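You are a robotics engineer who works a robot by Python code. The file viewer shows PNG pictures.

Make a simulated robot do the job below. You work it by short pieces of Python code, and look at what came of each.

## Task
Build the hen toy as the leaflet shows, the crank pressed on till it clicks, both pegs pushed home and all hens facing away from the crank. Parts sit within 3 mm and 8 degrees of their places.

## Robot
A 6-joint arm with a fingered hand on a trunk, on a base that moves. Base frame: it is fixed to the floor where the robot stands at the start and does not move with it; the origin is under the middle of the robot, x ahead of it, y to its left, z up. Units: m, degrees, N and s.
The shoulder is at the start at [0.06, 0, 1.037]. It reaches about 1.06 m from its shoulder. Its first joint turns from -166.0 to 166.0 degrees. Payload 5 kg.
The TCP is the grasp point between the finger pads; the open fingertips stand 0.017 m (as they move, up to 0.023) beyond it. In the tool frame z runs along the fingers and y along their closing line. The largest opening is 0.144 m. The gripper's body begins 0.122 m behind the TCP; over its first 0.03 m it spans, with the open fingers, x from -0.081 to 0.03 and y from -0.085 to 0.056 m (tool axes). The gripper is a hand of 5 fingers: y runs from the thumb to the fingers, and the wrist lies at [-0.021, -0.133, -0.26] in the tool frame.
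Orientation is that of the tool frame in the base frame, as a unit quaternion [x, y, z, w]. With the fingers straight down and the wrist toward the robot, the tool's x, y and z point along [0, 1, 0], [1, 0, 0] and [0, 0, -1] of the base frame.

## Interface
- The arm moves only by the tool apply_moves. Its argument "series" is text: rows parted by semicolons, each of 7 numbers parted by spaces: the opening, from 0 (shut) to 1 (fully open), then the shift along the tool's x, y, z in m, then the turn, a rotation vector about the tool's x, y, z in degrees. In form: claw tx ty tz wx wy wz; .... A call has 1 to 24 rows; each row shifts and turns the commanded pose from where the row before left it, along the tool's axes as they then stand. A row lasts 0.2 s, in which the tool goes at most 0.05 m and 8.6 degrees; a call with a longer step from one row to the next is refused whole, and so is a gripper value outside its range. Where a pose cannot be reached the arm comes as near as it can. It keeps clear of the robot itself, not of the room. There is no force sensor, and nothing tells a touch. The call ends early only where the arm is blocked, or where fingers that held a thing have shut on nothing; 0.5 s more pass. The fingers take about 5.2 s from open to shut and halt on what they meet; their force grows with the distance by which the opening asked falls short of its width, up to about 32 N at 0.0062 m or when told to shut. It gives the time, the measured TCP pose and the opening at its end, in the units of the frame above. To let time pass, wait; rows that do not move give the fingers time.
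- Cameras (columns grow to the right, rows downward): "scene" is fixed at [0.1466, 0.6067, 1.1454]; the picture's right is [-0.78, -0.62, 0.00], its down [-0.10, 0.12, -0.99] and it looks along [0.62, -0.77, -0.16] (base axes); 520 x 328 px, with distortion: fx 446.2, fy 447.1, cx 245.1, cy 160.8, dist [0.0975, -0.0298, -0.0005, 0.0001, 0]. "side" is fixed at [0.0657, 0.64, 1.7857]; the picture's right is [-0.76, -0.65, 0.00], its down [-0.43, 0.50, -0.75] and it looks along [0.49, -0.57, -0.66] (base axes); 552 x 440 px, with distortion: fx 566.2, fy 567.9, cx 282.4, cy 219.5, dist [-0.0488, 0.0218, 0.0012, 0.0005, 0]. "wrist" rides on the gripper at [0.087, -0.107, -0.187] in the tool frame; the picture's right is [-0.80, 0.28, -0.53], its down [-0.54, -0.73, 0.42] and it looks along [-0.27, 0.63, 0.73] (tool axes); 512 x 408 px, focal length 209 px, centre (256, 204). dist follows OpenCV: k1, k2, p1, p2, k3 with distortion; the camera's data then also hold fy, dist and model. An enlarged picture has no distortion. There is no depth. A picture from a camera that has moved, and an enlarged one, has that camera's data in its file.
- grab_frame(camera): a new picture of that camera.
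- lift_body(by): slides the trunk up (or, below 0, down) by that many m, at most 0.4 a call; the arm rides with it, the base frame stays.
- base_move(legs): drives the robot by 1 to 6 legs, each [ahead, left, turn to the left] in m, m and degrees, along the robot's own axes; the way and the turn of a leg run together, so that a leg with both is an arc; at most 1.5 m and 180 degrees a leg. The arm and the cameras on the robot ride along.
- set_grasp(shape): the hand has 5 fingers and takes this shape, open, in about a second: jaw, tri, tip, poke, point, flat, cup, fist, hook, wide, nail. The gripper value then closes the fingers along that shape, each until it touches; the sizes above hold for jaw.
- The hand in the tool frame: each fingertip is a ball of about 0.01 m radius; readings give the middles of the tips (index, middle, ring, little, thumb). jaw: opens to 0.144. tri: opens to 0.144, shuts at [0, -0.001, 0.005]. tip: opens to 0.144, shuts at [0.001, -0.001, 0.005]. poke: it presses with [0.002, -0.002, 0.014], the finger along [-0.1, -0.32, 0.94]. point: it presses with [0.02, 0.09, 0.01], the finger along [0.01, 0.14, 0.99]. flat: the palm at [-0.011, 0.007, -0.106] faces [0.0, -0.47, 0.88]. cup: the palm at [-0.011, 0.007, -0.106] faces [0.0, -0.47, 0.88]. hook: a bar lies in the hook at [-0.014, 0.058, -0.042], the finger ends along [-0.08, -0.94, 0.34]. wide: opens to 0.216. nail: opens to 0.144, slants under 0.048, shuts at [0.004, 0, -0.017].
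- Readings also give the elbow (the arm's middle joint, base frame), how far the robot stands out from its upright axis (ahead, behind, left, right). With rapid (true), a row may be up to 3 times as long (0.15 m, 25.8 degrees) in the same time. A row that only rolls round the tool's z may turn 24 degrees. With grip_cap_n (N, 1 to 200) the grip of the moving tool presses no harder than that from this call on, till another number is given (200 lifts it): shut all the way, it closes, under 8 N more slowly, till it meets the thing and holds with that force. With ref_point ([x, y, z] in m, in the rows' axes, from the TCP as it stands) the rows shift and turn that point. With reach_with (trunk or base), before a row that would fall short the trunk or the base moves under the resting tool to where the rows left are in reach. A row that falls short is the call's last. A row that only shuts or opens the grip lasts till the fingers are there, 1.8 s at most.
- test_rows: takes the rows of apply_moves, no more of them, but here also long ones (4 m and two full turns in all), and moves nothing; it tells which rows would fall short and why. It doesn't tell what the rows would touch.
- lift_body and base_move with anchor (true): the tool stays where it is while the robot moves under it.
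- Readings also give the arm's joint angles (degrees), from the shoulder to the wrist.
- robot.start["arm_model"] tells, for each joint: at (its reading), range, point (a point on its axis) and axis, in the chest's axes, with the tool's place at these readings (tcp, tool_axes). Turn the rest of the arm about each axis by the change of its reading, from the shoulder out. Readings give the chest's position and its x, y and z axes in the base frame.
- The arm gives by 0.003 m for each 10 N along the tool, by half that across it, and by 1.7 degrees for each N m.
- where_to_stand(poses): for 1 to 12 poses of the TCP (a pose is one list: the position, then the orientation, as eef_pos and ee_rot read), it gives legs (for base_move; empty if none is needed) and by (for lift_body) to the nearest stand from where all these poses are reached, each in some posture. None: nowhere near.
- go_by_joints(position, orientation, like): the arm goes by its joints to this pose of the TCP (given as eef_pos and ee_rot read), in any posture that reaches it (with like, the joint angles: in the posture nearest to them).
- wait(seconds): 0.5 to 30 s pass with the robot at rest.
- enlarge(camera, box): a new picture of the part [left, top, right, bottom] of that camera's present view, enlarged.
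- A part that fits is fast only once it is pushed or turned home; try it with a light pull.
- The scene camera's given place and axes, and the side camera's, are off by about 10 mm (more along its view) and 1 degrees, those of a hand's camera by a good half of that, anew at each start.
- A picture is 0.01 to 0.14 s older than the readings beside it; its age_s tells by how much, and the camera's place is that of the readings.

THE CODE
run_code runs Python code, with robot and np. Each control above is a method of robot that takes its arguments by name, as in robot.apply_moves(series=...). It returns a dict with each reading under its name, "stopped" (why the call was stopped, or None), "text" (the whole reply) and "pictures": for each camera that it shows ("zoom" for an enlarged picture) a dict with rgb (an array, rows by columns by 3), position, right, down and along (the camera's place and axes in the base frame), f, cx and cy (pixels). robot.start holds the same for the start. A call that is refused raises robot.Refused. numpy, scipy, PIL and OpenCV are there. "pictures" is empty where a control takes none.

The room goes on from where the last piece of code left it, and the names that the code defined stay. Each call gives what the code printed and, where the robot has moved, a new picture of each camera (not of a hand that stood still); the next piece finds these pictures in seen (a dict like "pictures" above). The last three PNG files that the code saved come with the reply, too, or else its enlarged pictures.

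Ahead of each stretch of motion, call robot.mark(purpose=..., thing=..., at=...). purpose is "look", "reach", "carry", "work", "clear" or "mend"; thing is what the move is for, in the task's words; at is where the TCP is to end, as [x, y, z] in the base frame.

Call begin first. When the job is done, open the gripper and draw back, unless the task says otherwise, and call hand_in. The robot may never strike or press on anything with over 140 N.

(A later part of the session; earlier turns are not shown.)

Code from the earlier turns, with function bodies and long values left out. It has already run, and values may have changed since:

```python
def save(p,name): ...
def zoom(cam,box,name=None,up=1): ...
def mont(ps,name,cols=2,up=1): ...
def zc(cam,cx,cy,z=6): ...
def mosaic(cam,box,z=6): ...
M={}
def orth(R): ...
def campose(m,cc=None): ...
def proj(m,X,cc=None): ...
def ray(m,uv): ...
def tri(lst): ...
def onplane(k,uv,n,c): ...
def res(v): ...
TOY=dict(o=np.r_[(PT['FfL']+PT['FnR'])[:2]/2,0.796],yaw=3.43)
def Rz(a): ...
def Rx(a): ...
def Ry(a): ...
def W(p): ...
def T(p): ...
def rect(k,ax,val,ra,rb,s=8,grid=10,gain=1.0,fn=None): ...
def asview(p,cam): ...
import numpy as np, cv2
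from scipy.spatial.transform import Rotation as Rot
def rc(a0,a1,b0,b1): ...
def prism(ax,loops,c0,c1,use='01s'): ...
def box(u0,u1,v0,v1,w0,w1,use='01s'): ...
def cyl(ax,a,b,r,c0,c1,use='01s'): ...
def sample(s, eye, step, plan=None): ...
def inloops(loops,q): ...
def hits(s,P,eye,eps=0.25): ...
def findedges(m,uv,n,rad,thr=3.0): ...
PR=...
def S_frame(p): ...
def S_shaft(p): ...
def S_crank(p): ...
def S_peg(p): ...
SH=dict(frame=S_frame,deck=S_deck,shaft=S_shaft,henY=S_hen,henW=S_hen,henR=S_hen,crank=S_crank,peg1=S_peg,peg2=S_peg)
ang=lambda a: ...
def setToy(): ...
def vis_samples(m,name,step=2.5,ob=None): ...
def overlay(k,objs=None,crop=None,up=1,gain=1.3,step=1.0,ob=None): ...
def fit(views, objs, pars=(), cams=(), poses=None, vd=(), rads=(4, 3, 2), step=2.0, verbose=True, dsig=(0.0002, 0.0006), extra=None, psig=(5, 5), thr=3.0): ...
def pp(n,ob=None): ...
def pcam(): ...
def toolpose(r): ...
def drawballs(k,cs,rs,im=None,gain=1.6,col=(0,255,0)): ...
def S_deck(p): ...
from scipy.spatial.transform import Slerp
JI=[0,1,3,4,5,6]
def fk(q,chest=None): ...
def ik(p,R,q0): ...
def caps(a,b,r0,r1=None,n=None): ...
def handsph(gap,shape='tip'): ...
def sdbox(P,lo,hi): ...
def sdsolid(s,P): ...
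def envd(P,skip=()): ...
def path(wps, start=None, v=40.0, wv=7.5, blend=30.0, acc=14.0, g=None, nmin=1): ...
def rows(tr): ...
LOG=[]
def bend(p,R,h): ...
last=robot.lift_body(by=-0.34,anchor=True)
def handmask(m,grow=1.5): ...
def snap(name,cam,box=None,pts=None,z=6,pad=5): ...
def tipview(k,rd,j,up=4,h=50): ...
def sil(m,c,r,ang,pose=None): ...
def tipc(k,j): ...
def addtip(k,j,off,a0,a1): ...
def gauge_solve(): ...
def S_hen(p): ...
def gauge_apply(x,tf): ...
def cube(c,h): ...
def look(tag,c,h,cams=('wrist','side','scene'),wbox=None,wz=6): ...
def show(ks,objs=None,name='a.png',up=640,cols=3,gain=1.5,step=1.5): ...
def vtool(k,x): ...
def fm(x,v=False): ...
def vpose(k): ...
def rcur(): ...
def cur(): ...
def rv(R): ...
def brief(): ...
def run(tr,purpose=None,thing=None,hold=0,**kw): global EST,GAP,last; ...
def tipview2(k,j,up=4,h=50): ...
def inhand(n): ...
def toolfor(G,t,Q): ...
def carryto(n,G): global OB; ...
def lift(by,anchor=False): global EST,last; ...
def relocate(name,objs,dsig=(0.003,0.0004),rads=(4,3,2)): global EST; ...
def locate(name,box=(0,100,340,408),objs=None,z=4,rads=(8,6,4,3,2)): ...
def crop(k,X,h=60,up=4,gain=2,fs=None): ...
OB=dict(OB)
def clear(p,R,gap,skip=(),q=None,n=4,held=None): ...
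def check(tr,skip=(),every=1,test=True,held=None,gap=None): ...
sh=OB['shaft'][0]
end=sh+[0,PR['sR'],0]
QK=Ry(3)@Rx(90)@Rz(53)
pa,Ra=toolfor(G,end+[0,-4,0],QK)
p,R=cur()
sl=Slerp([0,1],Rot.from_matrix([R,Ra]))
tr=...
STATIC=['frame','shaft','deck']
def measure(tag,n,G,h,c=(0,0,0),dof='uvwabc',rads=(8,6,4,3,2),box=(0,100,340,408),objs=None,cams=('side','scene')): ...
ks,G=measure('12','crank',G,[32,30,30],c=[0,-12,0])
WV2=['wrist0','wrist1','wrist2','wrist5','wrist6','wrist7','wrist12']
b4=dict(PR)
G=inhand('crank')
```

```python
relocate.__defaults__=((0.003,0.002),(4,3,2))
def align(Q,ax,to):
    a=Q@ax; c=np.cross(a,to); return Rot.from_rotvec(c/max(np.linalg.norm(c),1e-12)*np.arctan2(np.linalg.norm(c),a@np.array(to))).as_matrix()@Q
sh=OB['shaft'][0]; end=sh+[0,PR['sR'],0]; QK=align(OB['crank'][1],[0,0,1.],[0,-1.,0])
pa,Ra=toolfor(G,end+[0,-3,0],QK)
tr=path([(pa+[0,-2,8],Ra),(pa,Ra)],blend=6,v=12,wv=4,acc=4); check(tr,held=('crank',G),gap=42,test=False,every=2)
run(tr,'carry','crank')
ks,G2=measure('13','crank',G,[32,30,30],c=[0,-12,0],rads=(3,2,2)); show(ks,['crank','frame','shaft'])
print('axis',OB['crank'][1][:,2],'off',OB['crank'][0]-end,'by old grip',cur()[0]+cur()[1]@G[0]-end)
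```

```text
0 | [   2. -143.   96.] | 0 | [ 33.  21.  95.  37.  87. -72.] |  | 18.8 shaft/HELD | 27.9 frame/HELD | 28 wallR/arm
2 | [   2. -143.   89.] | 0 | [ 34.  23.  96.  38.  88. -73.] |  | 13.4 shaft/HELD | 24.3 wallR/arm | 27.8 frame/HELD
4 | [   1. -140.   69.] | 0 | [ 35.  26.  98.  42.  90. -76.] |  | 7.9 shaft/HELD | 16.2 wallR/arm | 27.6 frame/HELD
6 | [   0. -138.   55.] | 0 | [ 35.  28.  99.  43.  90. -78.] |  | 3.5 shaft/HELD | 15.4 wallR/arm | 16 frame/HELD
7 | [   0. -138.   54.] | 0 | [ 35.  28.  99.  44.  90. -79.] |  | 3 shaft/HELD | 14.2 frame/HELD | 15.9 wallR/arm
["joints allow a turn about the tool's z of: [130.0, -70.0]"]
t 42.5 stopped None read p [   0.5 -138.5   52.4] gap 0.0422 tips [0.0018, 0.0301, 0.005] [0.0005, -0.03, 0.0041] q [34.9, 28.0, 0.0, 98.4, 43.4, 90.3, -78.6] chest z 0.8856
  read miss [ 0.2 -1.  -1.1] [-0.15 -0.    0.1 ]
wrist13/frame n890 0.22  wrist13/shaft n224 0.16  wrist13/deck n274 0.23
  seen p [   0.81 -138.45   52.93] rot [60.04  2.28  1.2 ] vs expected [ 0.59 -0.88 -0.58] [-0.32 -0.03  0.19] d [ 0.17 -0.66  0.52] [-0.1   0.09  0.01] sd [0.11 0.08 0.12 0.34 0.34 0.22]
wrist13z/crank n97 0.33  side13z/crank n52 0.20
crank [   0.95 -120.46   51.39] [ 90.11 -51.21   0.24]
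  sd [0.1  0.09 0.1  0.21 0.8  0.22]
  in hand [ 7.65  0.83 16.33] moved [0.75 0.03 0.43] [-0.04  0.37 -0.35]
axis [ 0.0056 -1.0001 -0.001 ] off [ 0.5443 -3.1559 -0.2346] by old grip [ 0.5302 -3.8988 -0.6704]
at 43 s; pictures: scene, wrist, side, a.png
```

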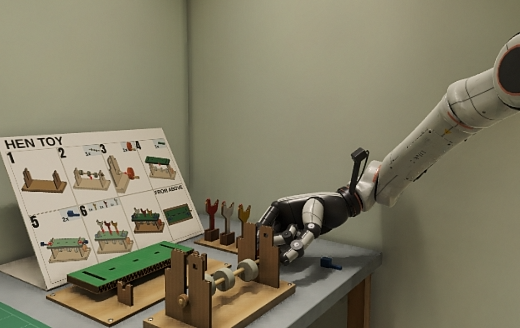

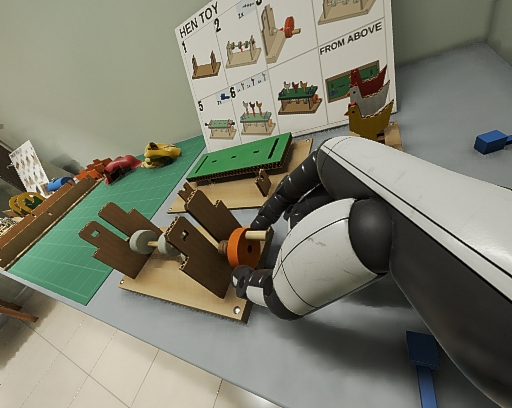

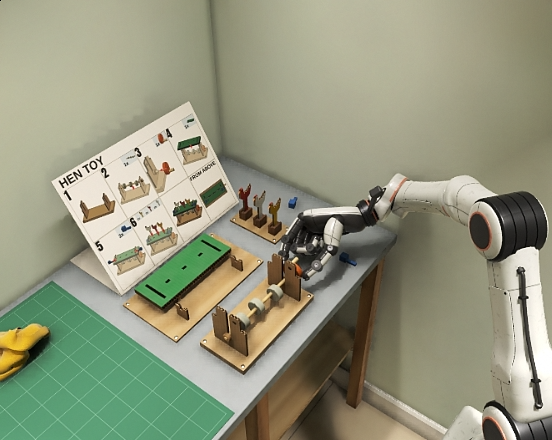

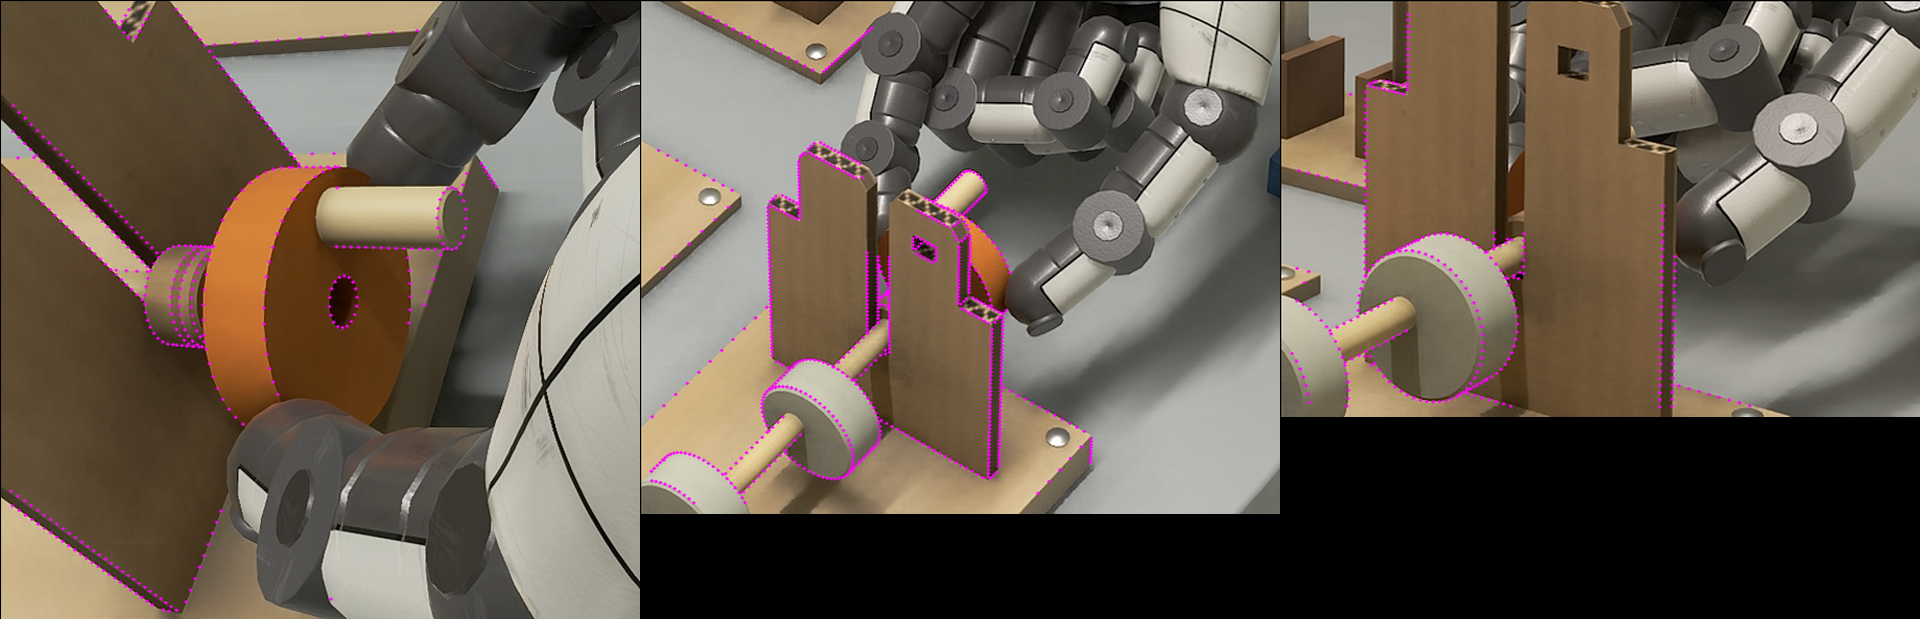

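```python
G=G2; p,R=cur(); c=np.array([-0.55,0,0.3])
run([(p,R,0),(p+c+[0,1.0,0],R,0),(p+c+[0,2.2,0],R,0),(p+c+[0,3.6,0],R,0),(p+c+[0,5.2,0],R,0),(p+c+[0,6.8,0],R,0)],'work','crank')
def meas_crank(tag,G):
    ks,G2=measure(tag,'crank',G,[32,30,30],c=[0,-12,0],rads=(8,5,3,2),objs=['frame','deck'],cams=('side',))
    k2=look(tag+'s',[0,0,52],[22,110,22],('side','scene')); fit(k2+['wrist'+tag],['shaft'],poses=dict(shaft='uvwabc'),rads=(6,4,2),verbose=False); pp('shaft')
    t,Q=OB['shaft']; print('axis',OB['crank'][1][:,2],'crank in shaft frame',(OB['crank'][0]-t)@Q,'seat',PR['k3'],'end',PR['sR']); show(ks+k2[:1],['crank','shaft']); return G2
G2=meas_crank('14',G)
```

```text
["joints allow a turn about the tool's z of: [130.0, -70.0]"]
t 43.9 stopped None read p [  -0.  -131.5   53.9] gap 0.0409 tips [0.0006, 0.0295, 0.0058] [0.0005, -0.03, 0.0041] q [34.4, 27.2, 0.0, 99.5, 44.1, 89.6, -78.6] chest z 0.8856
  read miss [-0.3  0.1  0.7] [ 0.16  0.03 -0.09]
wrist14/frame n886 0.22  wrist14/deck n279 0.25
  seen p [  -0.43 -131.53   53.29] rot [59.97  2.27  1.18] vs expected [-0.69  0.12  0.07] [-0.07 -0.   -0.02] d [ 2.04 -1.26  0.33] [0.02 0.04 0.08] sd [0.11 0.08 0.12 0.35 0.36 0.23]
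wrist14z/crank n98 0.31  side14z/crank n27 0.18
crank [  -0.53 -113.31   51.54] [ 89.96 -50.52   0.66]
  sd [0.11 0.1  0.12 0.22 0.82 0.24]
  in hand [ 7.59  0.6  16.64] moved [-0.06 -0.23  0.31] [ 0.63 -0.01  0.44]
shaft [-0.36  0.54 51.57] [  0.   -16.03  -0.  ]
axis [ 0.0108 -1.0001  0.0007] crank in shaft frame [  -0.1585 -113.875     0.0252] seat -107.39791677770909 end -117.78691157500242
at 44 s; pictures: scene, wrist, side, a.png
```

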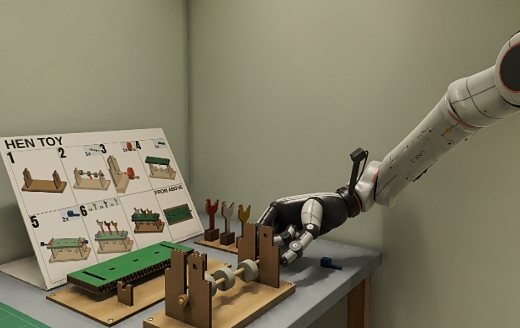

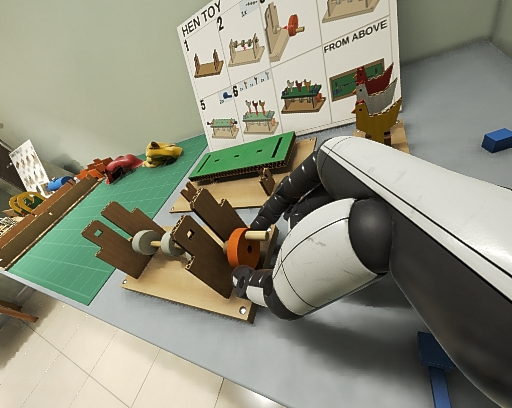

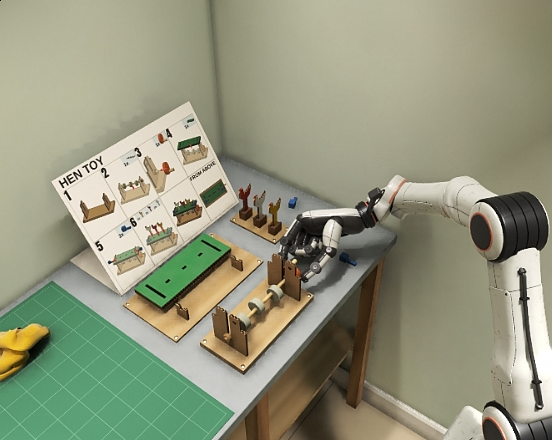

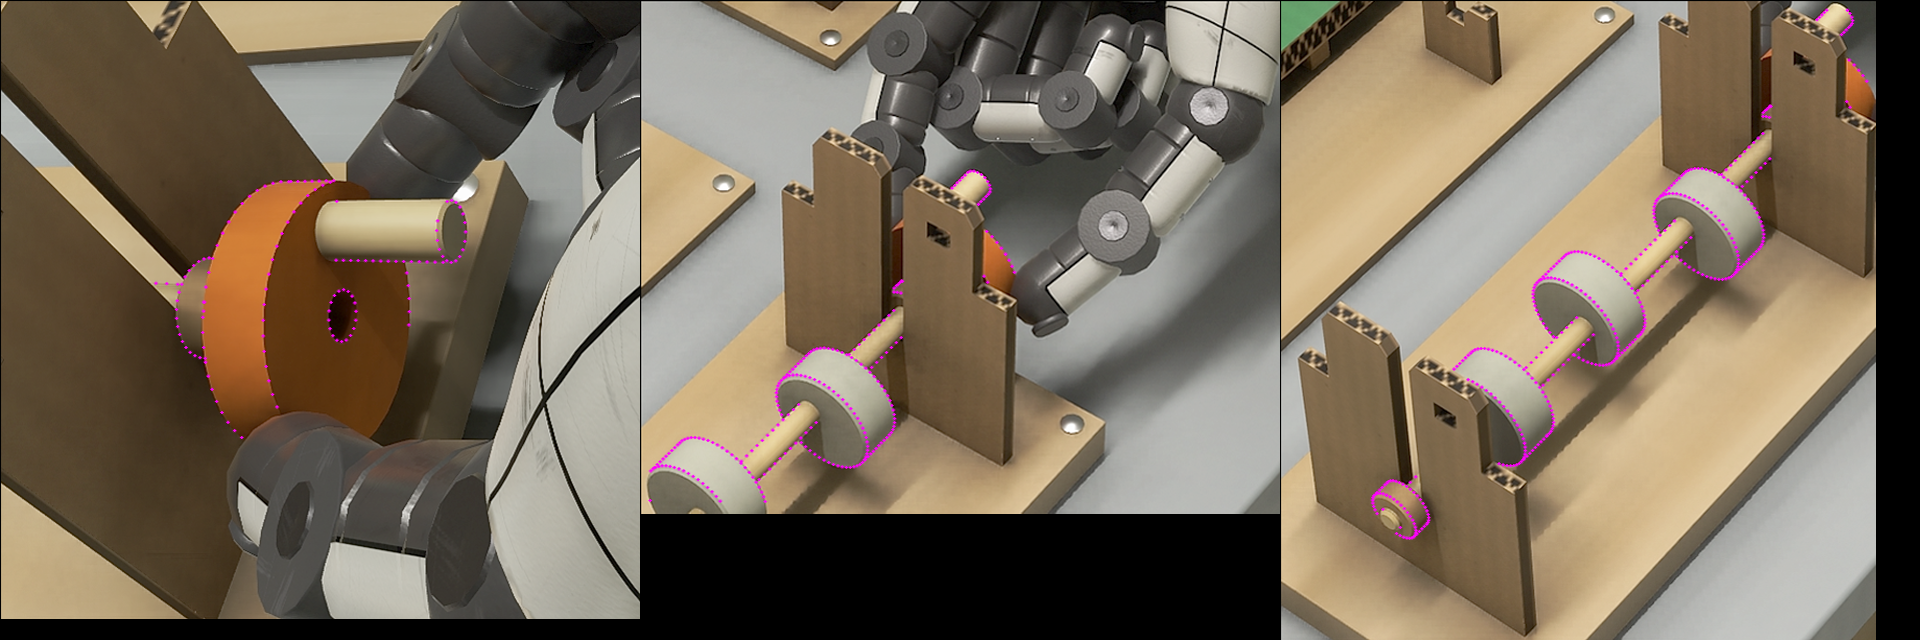

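```python
G=G2; p,R=cur(); p_c0=p.copy(); R_c0=R.copy()
tr=[(p,R,0)]+[(p+[0.4*min(1,d/4),d,-0.2*max(0,d-8)],R,0) for d in (1,2.5,4,5.5,7,8.5,10,11,12)]
run(tr,'work','crank',grip_cap_n=22); CMD=cur()
G2=meas_crank('15',G)
```

```text
["joints allow a turn about the tool's z of: [130.0, -70.0]"]
t 46.2 stopped None read p [   2.1 -127.3   55.1] gap 0.034 tips [-0.0001, 0.0253, 0.0041] [-0.0034, -0.0221, 0.004] q [33.8, 26.6, 0.0, 100.0, 44.7, 88.7, -78.3] chest z 0.8867
  read miss [ 2.2 -7.8  2.6] [-0.17 -0.06 -0.22]
wrist15/frame n849 0.22  wrist15/deck n272 0.21
  seen p [   2.14 -126.95   54.77] rot [59.69  2.04  1.21] vs expected [ 2.17 -7.42  2.27] [-0.28 -0.21 -0.08] d [ 0.07 -0.32  0.54] [-0.03 -0.01  0.15] sd [0.11 0.08 0.12 0.37 0.38 0.23]
wrist15z/crank n19 0.34  side15z/crank n7 0.44
crank [   2.36 -108.72   53.26] [ 90.22 -50.97   0.17]
  sd [0.29 0.22 0.35 0.57 1.86 0.6 ]
  in hand [ 7.9   0.87 16.48] moved [ 0.31  0.27 -0.16] [-0.29  0.44 -0.13]
shaft [-0.05  1.02 52.1 ] [  0.08 -17.07  -0.31]
axis [ 0.006  -1.0001 -0.0023] crank in shaft frame [   3.2091 -109.7423    0.3854] seat -107.39791677770909 end -117.78691157500242
at 46 s; pictures: scene, wrist, side, a.png
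```

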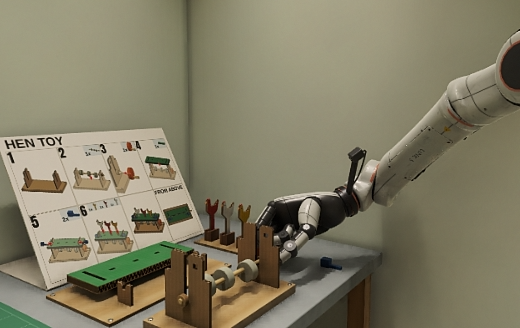

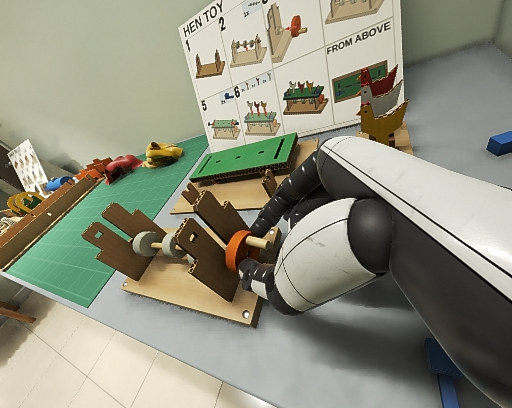

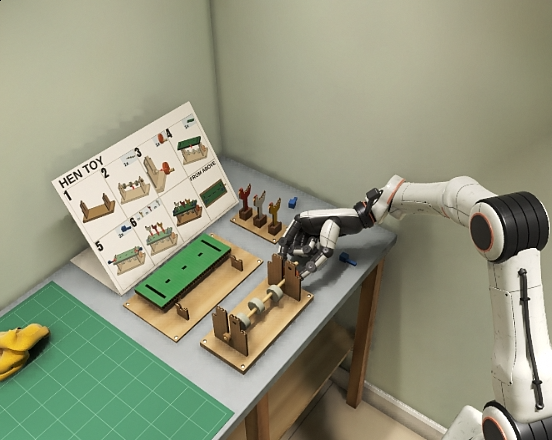

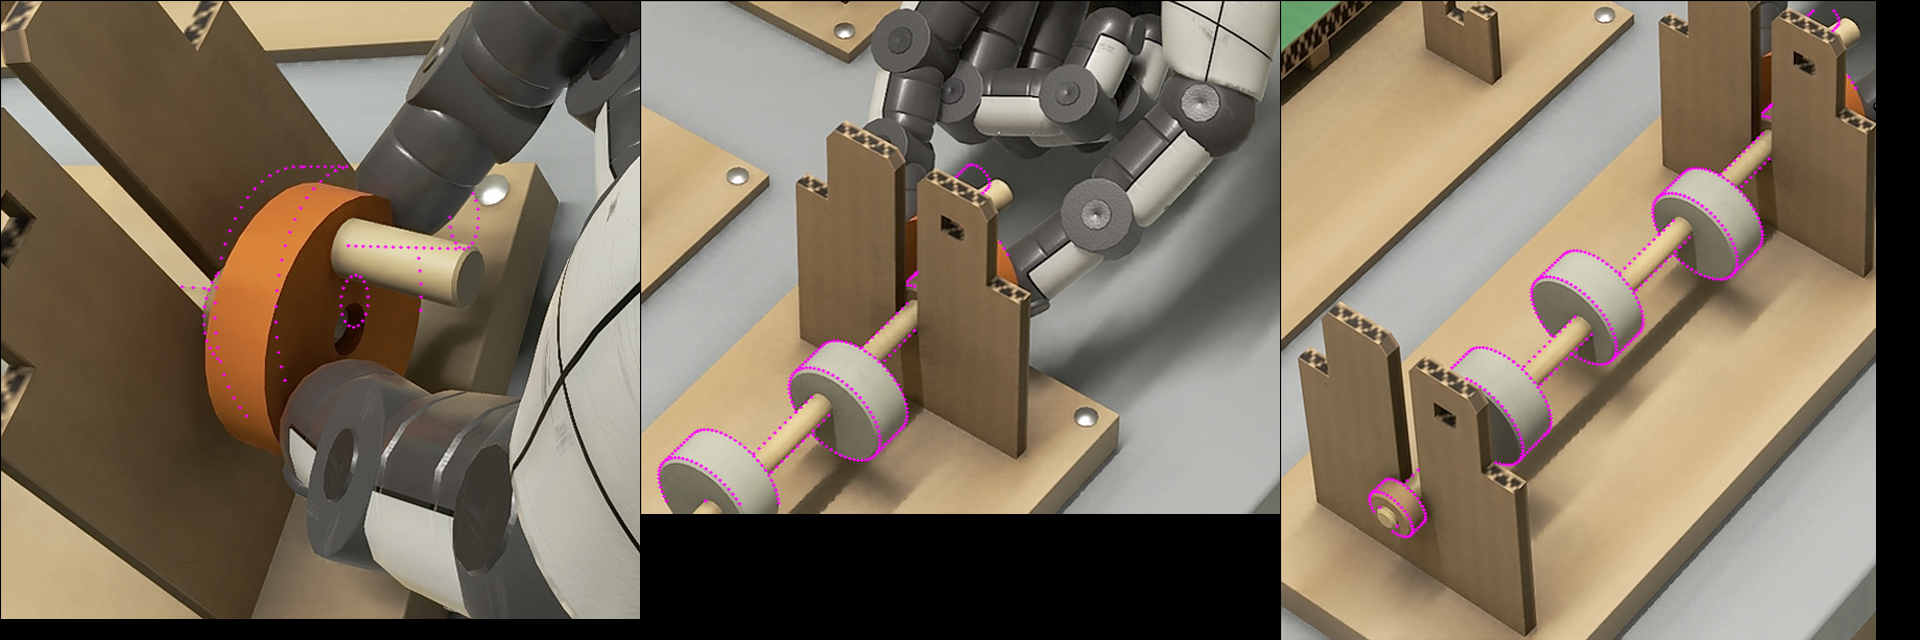

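```python
ks=['wrist15z','side15z']; best=None
for yaw in (-8,-13,-18):
  for roll in (0,-8):
    OB['crank']=(np.array([-0.5,-108.5,52.5]),Rz(yaw)@Ry(roll)@QK)
    d,o=fit(ks,['crank'],poses=dict(crank='uvwabc'),rads=(10,8,6,4,3,2),verbose=False,psig=(5,15)); o=np.concatenate(o); sc=(abs(o)<0.7).sum(); print(yaw,roll,sc,len(o),OB['crank'][0],OB['crank'][1][:,2])
    if best is None or sc>best[0]: best=(sc,OB['crank'])
OB['crank']=best[1]; pp('crank'); t,Q=OB['crank']; p,R=cur()
for j in (0,4): c=p+R@np.array(last['fingertips'][j])*1e3; l=(c-t)@Q; print('tip',c,'radial',np.hypot(l[0],l[1]),'axial',l[2])
mont([overlay(k,['crank'],up=800,gain=1.8) for k in ks]+[crop('wrist15z',t,130,3,gain=2.2)],'a.png',cols=3)
```

```text
-8 0 68 92 [  -0.1746 -108.6645   52.7266] [-0.1527 -0.9842 -0.0907]
-8 -8 88 101 [  -0.054  -108.4102   52.5076] [-0.1505 -0.9844 -0.0923]
-13 0 88 101 [  -0.054  -108.4102   52.5076] [-0.1505 -0.9844 -0.0923]
-13 -8 88 101 [  -0.054  -108.4102   52.5076] [-0.1505 -0.9844 -0.0923]
-18 0 88 101 [  -0.0544 -108.41     52.508 ] [-0.1505 -0.9844 -0.0923]
-18 -8 63 77 [  -0.0415 -108.3158   52.52  ] [-0.1501 -0.984  -0.097 ]
crank [  -0.05 -108.41   52.51] [ 98.87 -53.21 -15.81]
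tip [  27.2588 -122.5942   52.1245] radial 29.145756231659476 axial 9.887476579463438
tip [ -20.0976 -125.9779   50.2439] radial 17.166172304651607 axial 20.519412691381447
at 46 s; pictures: none, as the robot has not moved
```

```python
mont([overlay(k,['crank'],up=640,gain=1.8) for k in ks]+[crop('wrist15z',t+[0,-10,0],110,2.9,gain=2.2)],'b.png',cols=3)
print(LOG[-1])
```

```text
time: 46.2
eef_pos: [0.6234, -0.0584, 0.8557]
ee_rot: [0.588, 0.637, 0.329, -0.375]
finger_gap: 0.034
shape: tip
fingertips: [[-0.0001, 0.0253, 0.0041], [-0.012, -0.0033, -0.0845], [-0.0362, -0.0063, -0.0934], [-0.0524, -0.0087, -0.1003], [-0.0034, -0.0221, 0.004]]
joint angles: [33.8, 26.6, 0.0, 100.0, 44.7, 88.7, -78.3]
elbow: [0.2235, -0.1069, 1.1882]
joints allow a turn about the tool's z of: [130.0, -70.0]
trunk travel left (down, up): [-0.296, 0.294]
robot x, y, heading: [-0.0003, -0.0024, -0.0]
stands out: [0.696, 0.319, 0.319, 0.368]
chest position: [0.0007, -0.0004, 0.8867]
chest axes: [[1.0, -0.0001, -0.0015], [0.0001, 1.0, 0.0014], [0.0015, -0.0014, 1.0]]
at 46 s; pictures: b.png
```

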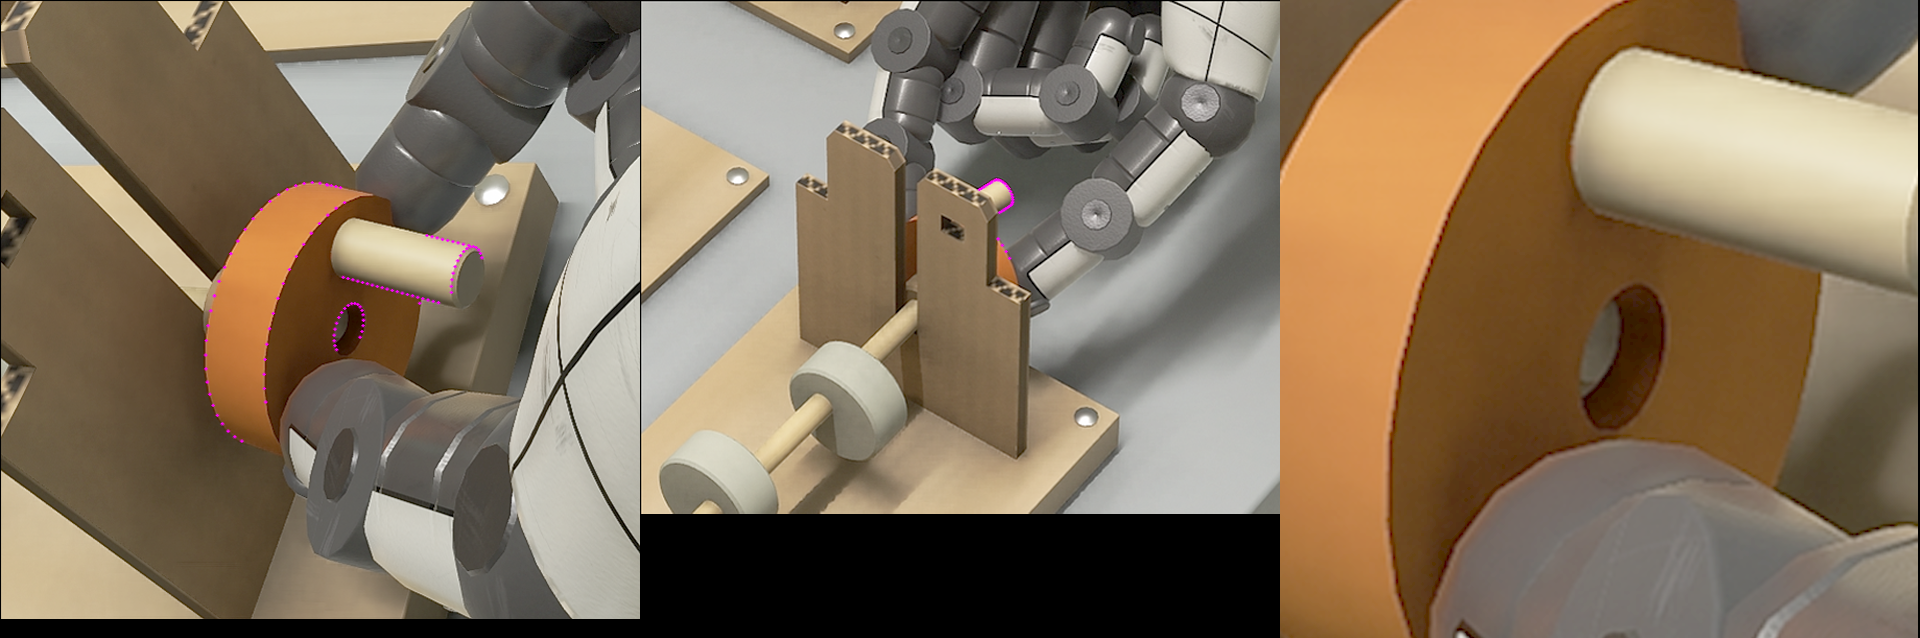

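```python
EST=CMD; p,R=cur()
run([(p,R,34),(p+[0,-5,0.5],R,37),(p+[0,-9,1.0],R,42),(p+[0,-9,1.0],R,54)],'mend','crank')
OB=dict(OB); OB['crank']=(np.array([-0.05,-108.6,51.5]),QK); G=inhand('crank')
locate('wrist16',objs=['frame','deck']); ks=look('16z',[0,-120,52],[32,30,30],('wrist','side')); M[ks[0]]['d']=M['wrist16']['d']; handmask(M[ks[0]])
k2=look('16s',[0,0,52],[22,110,22],('side','scene')); fit(k2+['wrist16'],['shaft'],poses=dict(shaft='uvwabc'),rads=(6,4,2),verbose=False); pp('shaft')
show(ks+k2[:1],['crank','shaft'],gain=1.8)
```

```text
["joints allow a turn about the tool's z of: [130.0, -70.0]"]
t 47.8 stopped None read p [   1.9 -128.8   53.2] gap 0.0552 tips [0.0005, 0.0382, 0.0061] [-0.0002, -0.0386, 0.0037] q [34.1, 27.1, 0.0, 99.7, 44.4, 89.3, -78.4] chest z 0.8848
  read miss [ 1.9 -0.3 -0.3] [0.12 0.06 0.04]
wrist16/frame n867 0.21  wrist16/deck n273 0.21
  seen p [   0.48 -128.58   53.38] rot [59.98  2.28  1.2 ] vs expected [ 0.51 -0.05 -0.12] [0.01 0.01 0.02] d [-0.07  0.06 -0.31] [-0.05  0.04  0.09] sd [0.11 0.08 0.12 0.35 0.36 0.23]
shaft [-0.04  0.97 51.59] [  0.   -14.75  -0.26]
at 48 s; pictures: scene, wrist, side, a.png
```

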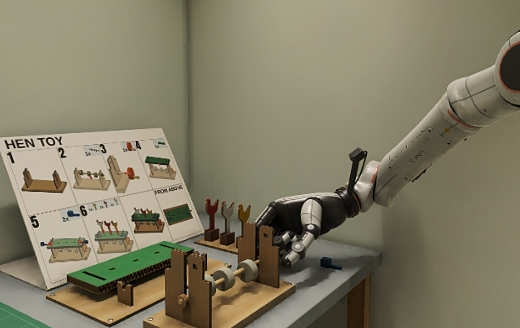

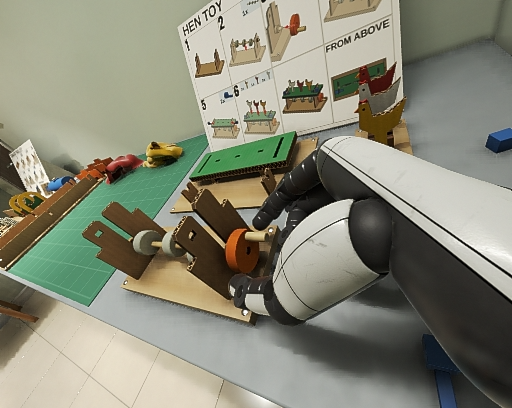

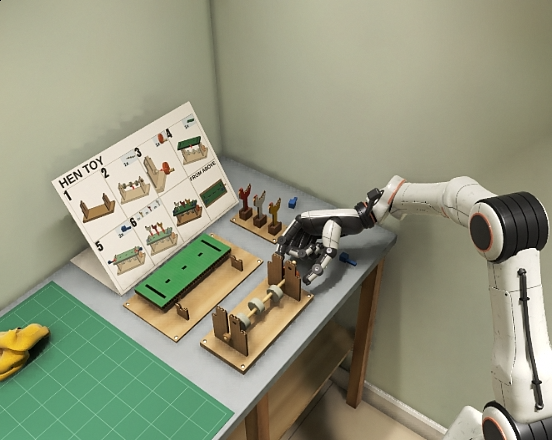

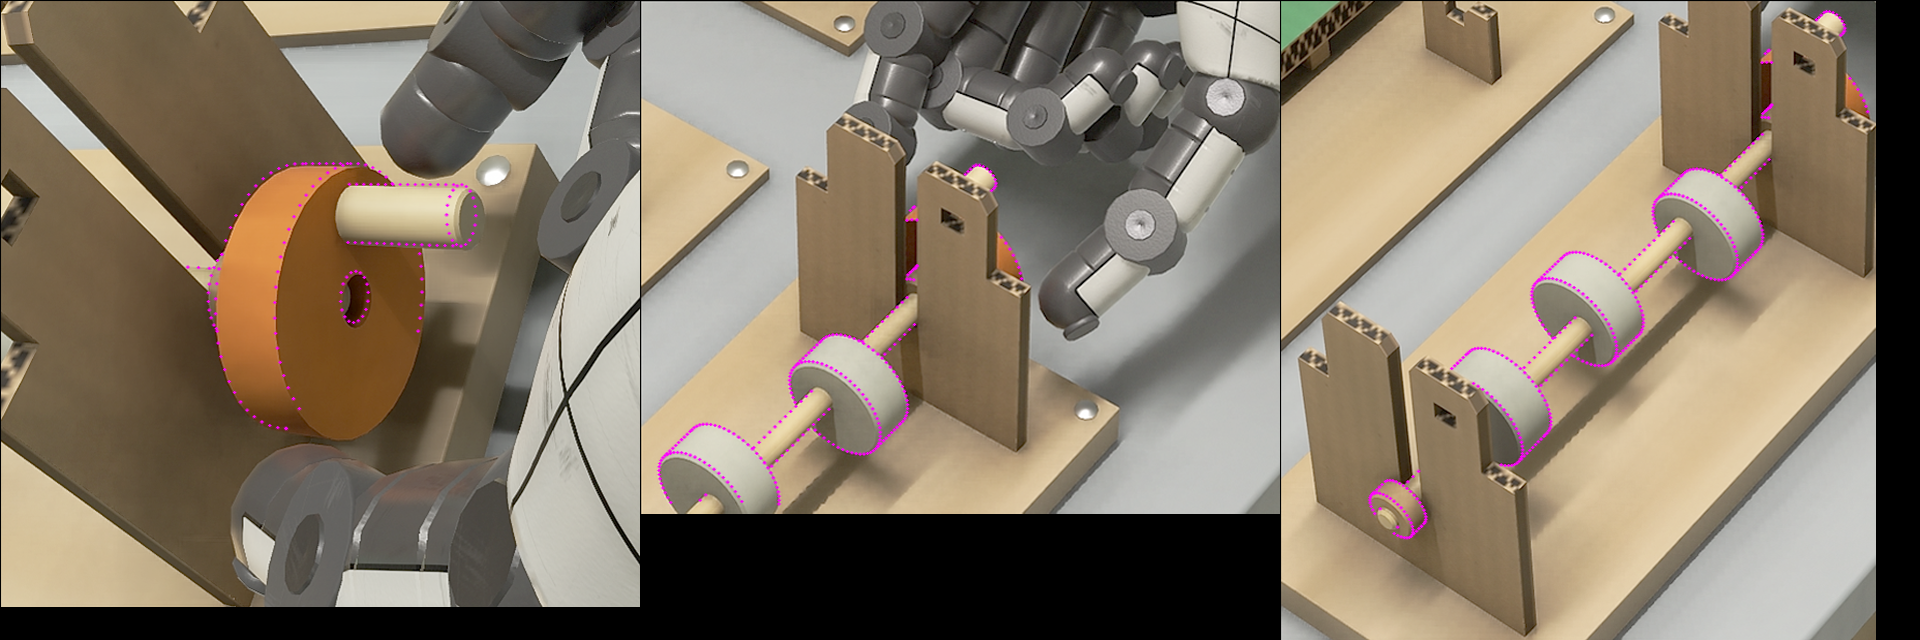

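```python
fit(ks,['crank'],poses=dict(crank='uvwabc'),rads=(6,4,3,2)); pp('crank'); print(fit.sd)
t,Q=OB['shaft']; print('axis',OB['crank'][1][:,2],'crank in shaft frame',(OB['crank'][0]-t)@Q)
def shaftrect(k,ob,ra=(-88,-124),s=24):
    t,Q=ob['shaft']; e=T(campose(M[k])[0])-t; e[1]=0; e/=np.linalg.norm(e); b=np.cross(e,[0,1,0])
    return rect(k,'w',0,ra,(-12,12),s,grid=2,gain=1.7,fn=lambda P: W(t+P[...,:1]*b+P[...,1:2]*Q[:,1]))
mont([shaftrect(k,M[k]['OB']) for k in ['wrist0','wrist1','wrist13z','side0']],'b.png')
```

```text
wrist16z/crank n122 0.33  side16z/crank n24 0.22
crank [  -0.4  -109.08   51.25] [ 90.06 -44.72  -1.16]
[0.106  0.1045 0.1301 0.2017 0.7702 0.203 ]
axis [-0.0197 -0.9999 -0.0007] crank in shaft frame [   0.0542 -110.0658   -0.3515]
at 48 s; pictures: b.png
```

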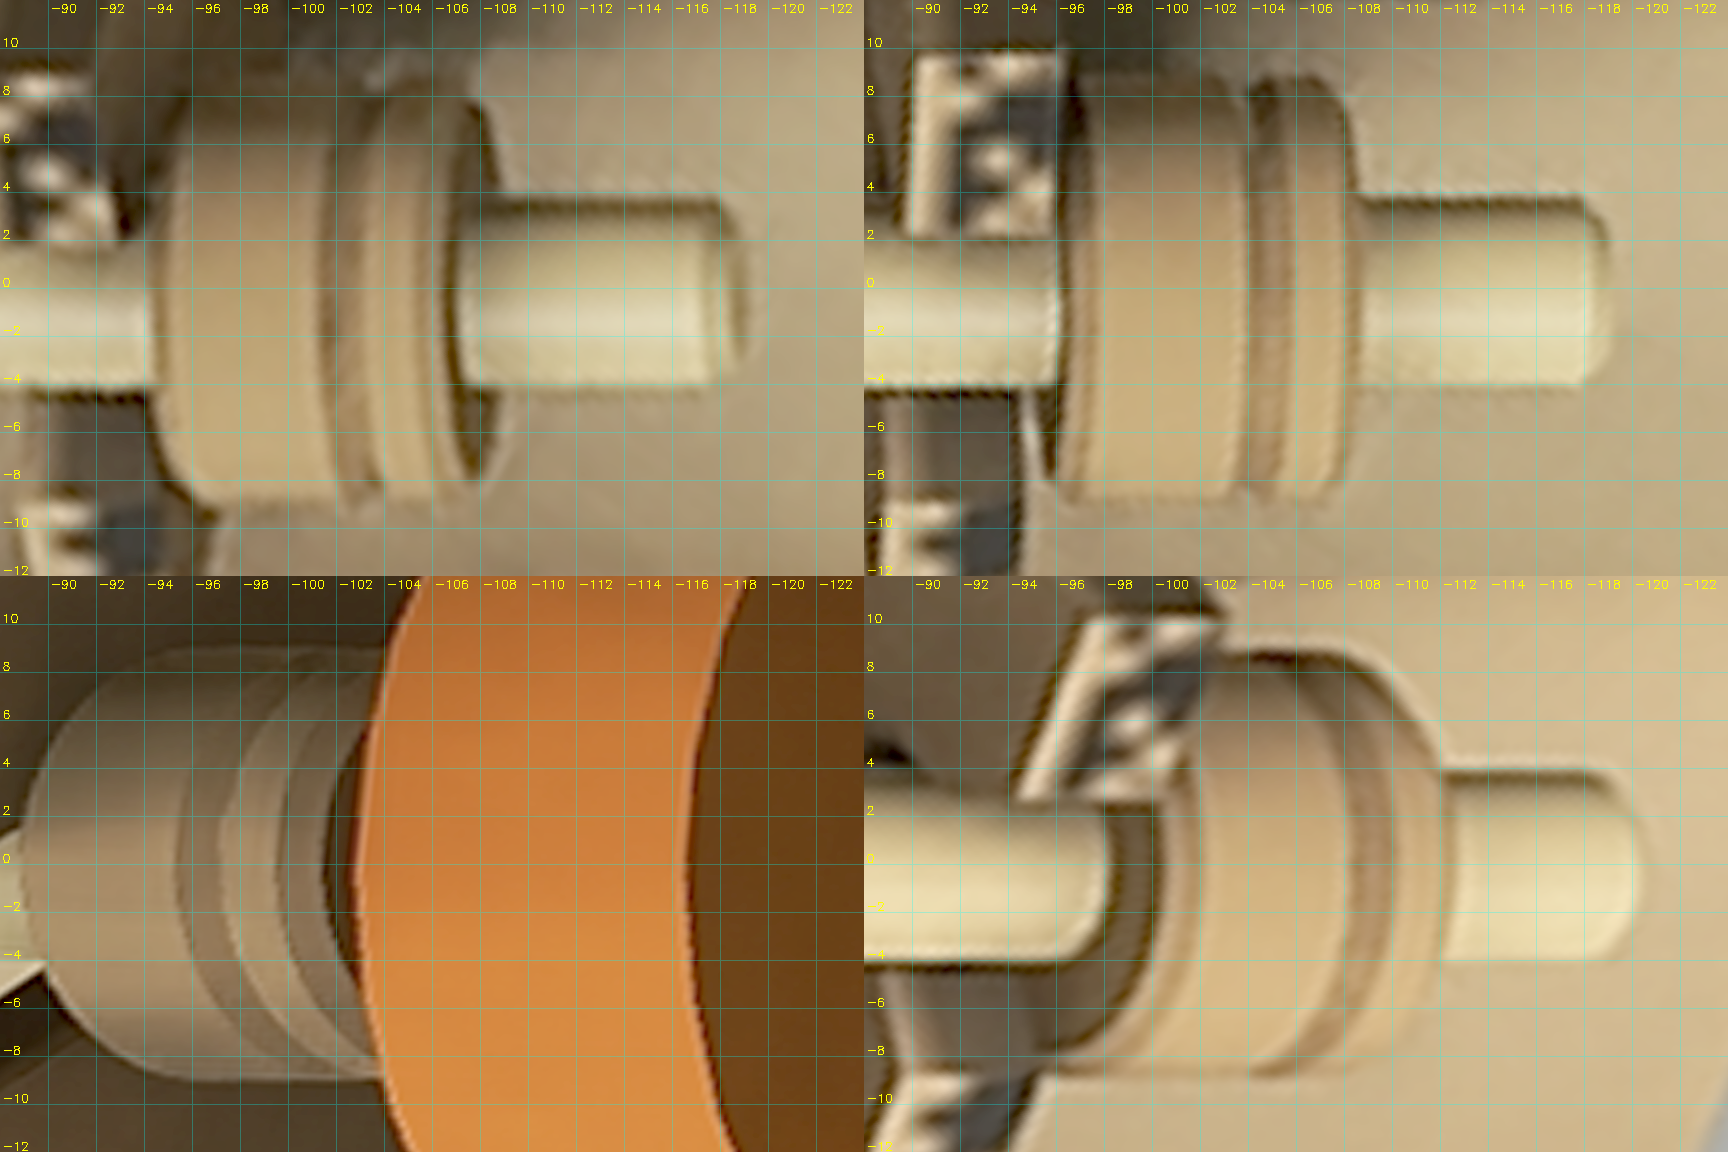

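```python
p,R=cur(); pg=np.array([-0.3,-115.8,51.5])-R@[0.5,0.0,4.3]
tr=path([(pg,R)],v=5,acc=3); print(clear(pg+[0,3,0],R,44,('crank',)))
run(tr+[(pg,R,49),(pg,R,0)],'mend','crank',grip_cap_n=28)
G=inhand('crank'); CMD=cur(); G2=meas_crank('17',G); t,Q=OB['crank']; p,R=cur()
for j in (0,4): c=p+R@np.array(last['fingertips'][j])*1e3; l=(c-t)@Q; print('tip',c,'radial',np.hypot(l[0],l[1]),'axial',l[2])
```

```text
[(6.9, 'frame', 'itip'), (13.5, 'shaft', 'itip'), (22.5, 'table', 'curl'), (26.0, 'wallR', 'wrist')]
["joints allow a turn about the tool's z of: [130.0, -70.0]"]
t 49.9 stopped None read p [   0.7 -119.2   54.1] gap 0.0435 tips [0.0, 0.0303, 0.0052] [-0.0002, -0.0297, 0.0031] q [33.4, 26.2, 0.0, 101.0, 45.2, 88.4, -78.3] chest z 0.8848
  read miss [0.8 0.5 0.9] [ 0.04 -0.01 -0.01]
wrist17/frame n856 0.21  wrist17/deck n265 0.17
  seen p [  -0.14 -119.36   53.19] rot [59.97  2.28  1.19] vs expected [-0.03  0.41 -0.03] [-0.02 -0.   -0.01] d [-0.07 -0.23 -0.77] [-0.13  0.02 -0.09] sd [0.11 0.08 0.11 0.36 0.37 0.22]
wrist17z/crank n79 0.38  side17z/crank n18 0.15
crank [   0.72 -109.63   51.84] [ 91.54 -44.25  -0.61]
  sd [0.14 0.12 0.15 0.27 1.   0.25]
  in hand [3.7  1.25 9.05] moved [ 0.06  1.1  -1.19] [ 1.61  1.06 -0.45]
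shaft [ 0.28  0.96 51.58] [  0.01 -15.94   0.06]
axis [ 0.008  -0.9999 -0.0192] crank in shaft frame [   0.3966 -110.6086    0.1944] seat -107.39791677770909 end -117.78691157500242
tip [  29.9057 -113.7646   49.894 ] radial 29.209193430282248 axial 4.406639243480738
tip [ -29.949  -117.8517   52.1485] radial 30.74042619775407 axial 7.969937406034133
at 50 s; pictures: scene, wrist, side, a.png
```

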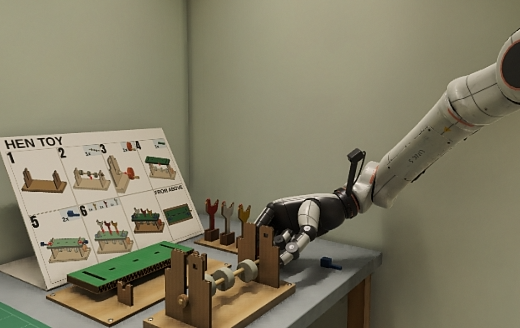

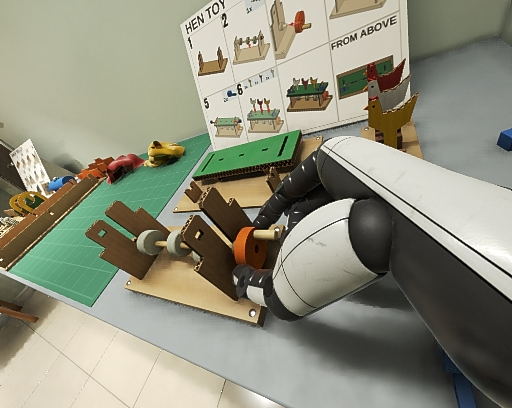

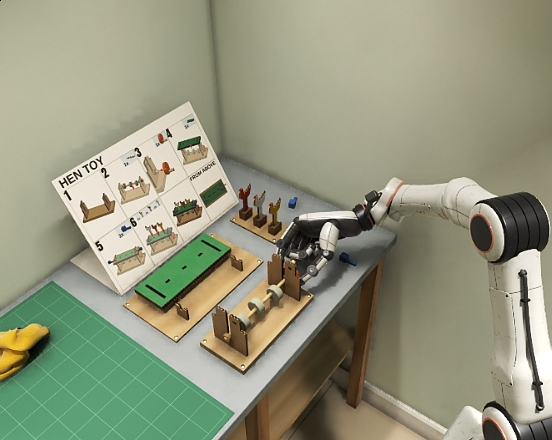

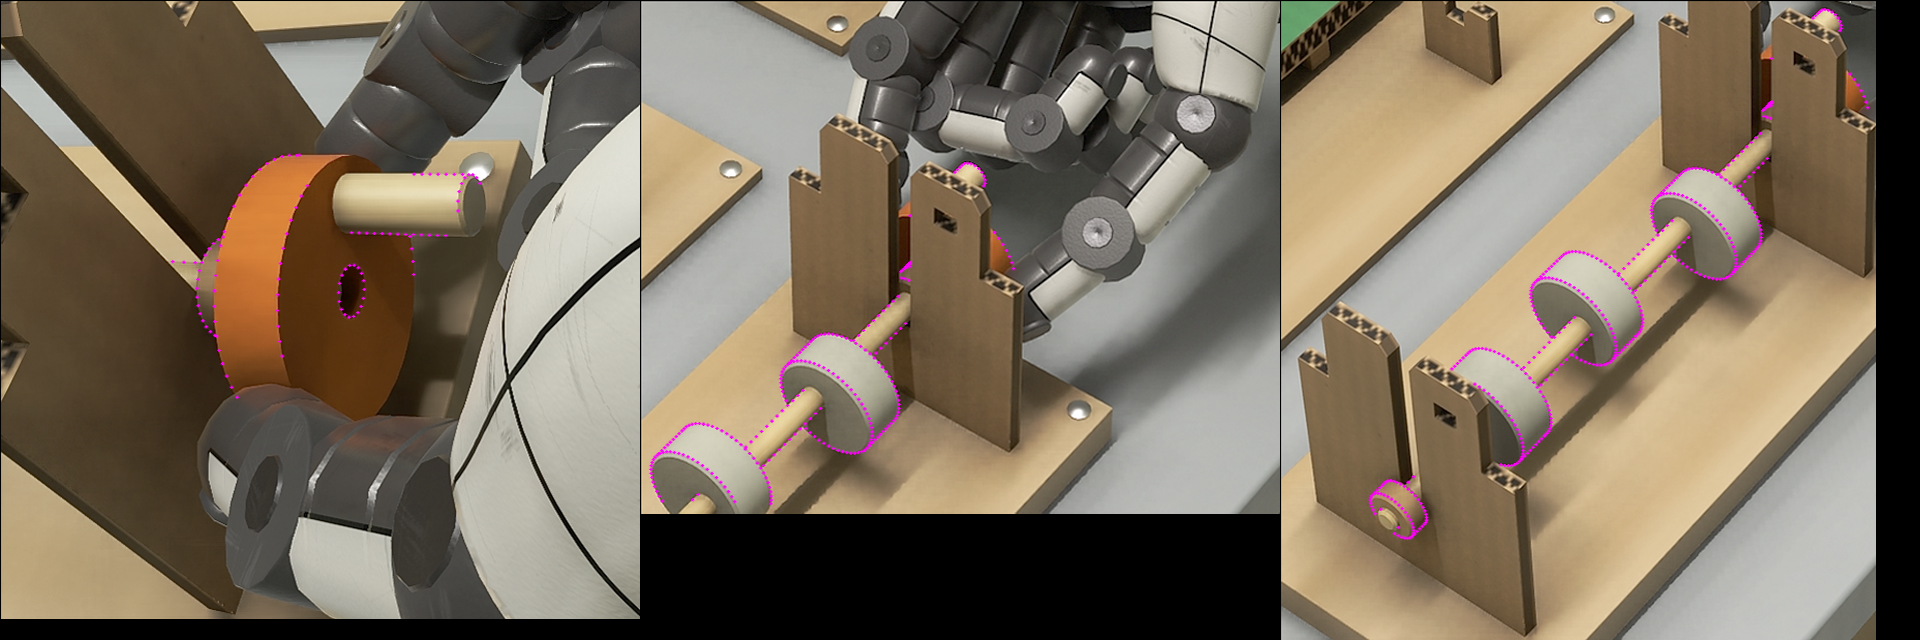

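```python
G=G2; p,R=cur(); P0=(p.copy(),R.copy())
def pv(d): return np.array([-0.3*min(1,d/2)-0.15*max(0,d-2.6),d,-0.27*max(0,d-2.6)])
tr=[(p,R,0)]+[(p+pv(d),R,0) for d in (1,2.2,3.6,5,6.4,7.6,8.6)]
run(tr,'work','crank'); CMD=cur()
G2=meas_crank('18',G); t,Q=OB['crank']; p,R=cur()
for j in (0,4): c=p+R@np.array(last['fingertips'][j])*1e3; l=(c-t)@Q; print('tip',c,'radial',np.hypot(l[0],l[1]),'axial',l[2])
```

```text
["joints allow a turn about the tool's z of: [130.0, -70.0]"]
t 51.5 stopped None read p [  -0.1 -114.6   53.6] gap 0.0428 tips [-0.0011, 0.03, 0.0055] [-0.0002, -0.0297, 0.0031] q [33.0, 25.7, 0.0, 101.9, 45.9, 87.7, -78.3] chest z 0.8855
  read miss [ 1.3 -3.8  2. ] [ 0.01 -0.11 -0.16]
wrist18/frame n838 0.19  wrist18/deck n277 0.24
  seen p [  -0.7  -115.64   53.18] rot [59.94  2.09  1.03] vs expected [ 0.64 -4.88  1.62] [-0.03 -0.08 -0.22] d [ 0.12  0.2  -0.15] [-0.04  0.08  0.05] sd [0.11 0.08 0.12 0.36 0.38 0.22]
wrist18z/crank n74 0.37  side18z/crank n12 0.08
crank [   0.48 -106.98   51.54] [ 90.75 -43.72  -0.52]
  sd [0.16 0.14 0.17 0.32 1.09 0.29]
  in hand [2.91 1.5  8.27] moved [-0.79  0.25 -0.79] [ 0.09 -0.51  0.67]
shaft [ 0.2   1.01 52.16] [  0.4  -16.19   0.02]
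axis [-0.0002 -1.0001 -0.0094] crank in shaft frame [   0.0773 -108.0075    0.0912] seat -107.39791677770909 end -117.78691157500242
tip [  29.0619 -110.4617   48.8319] radial 28.70442371956864 axial 3.5042483387373498
tip [ -30.5001 -114.0157   52.1016] radial 30.990952326519757 axial 7.039832881124282
at 52 s; pictures: scene, wrist, side, a.png
```

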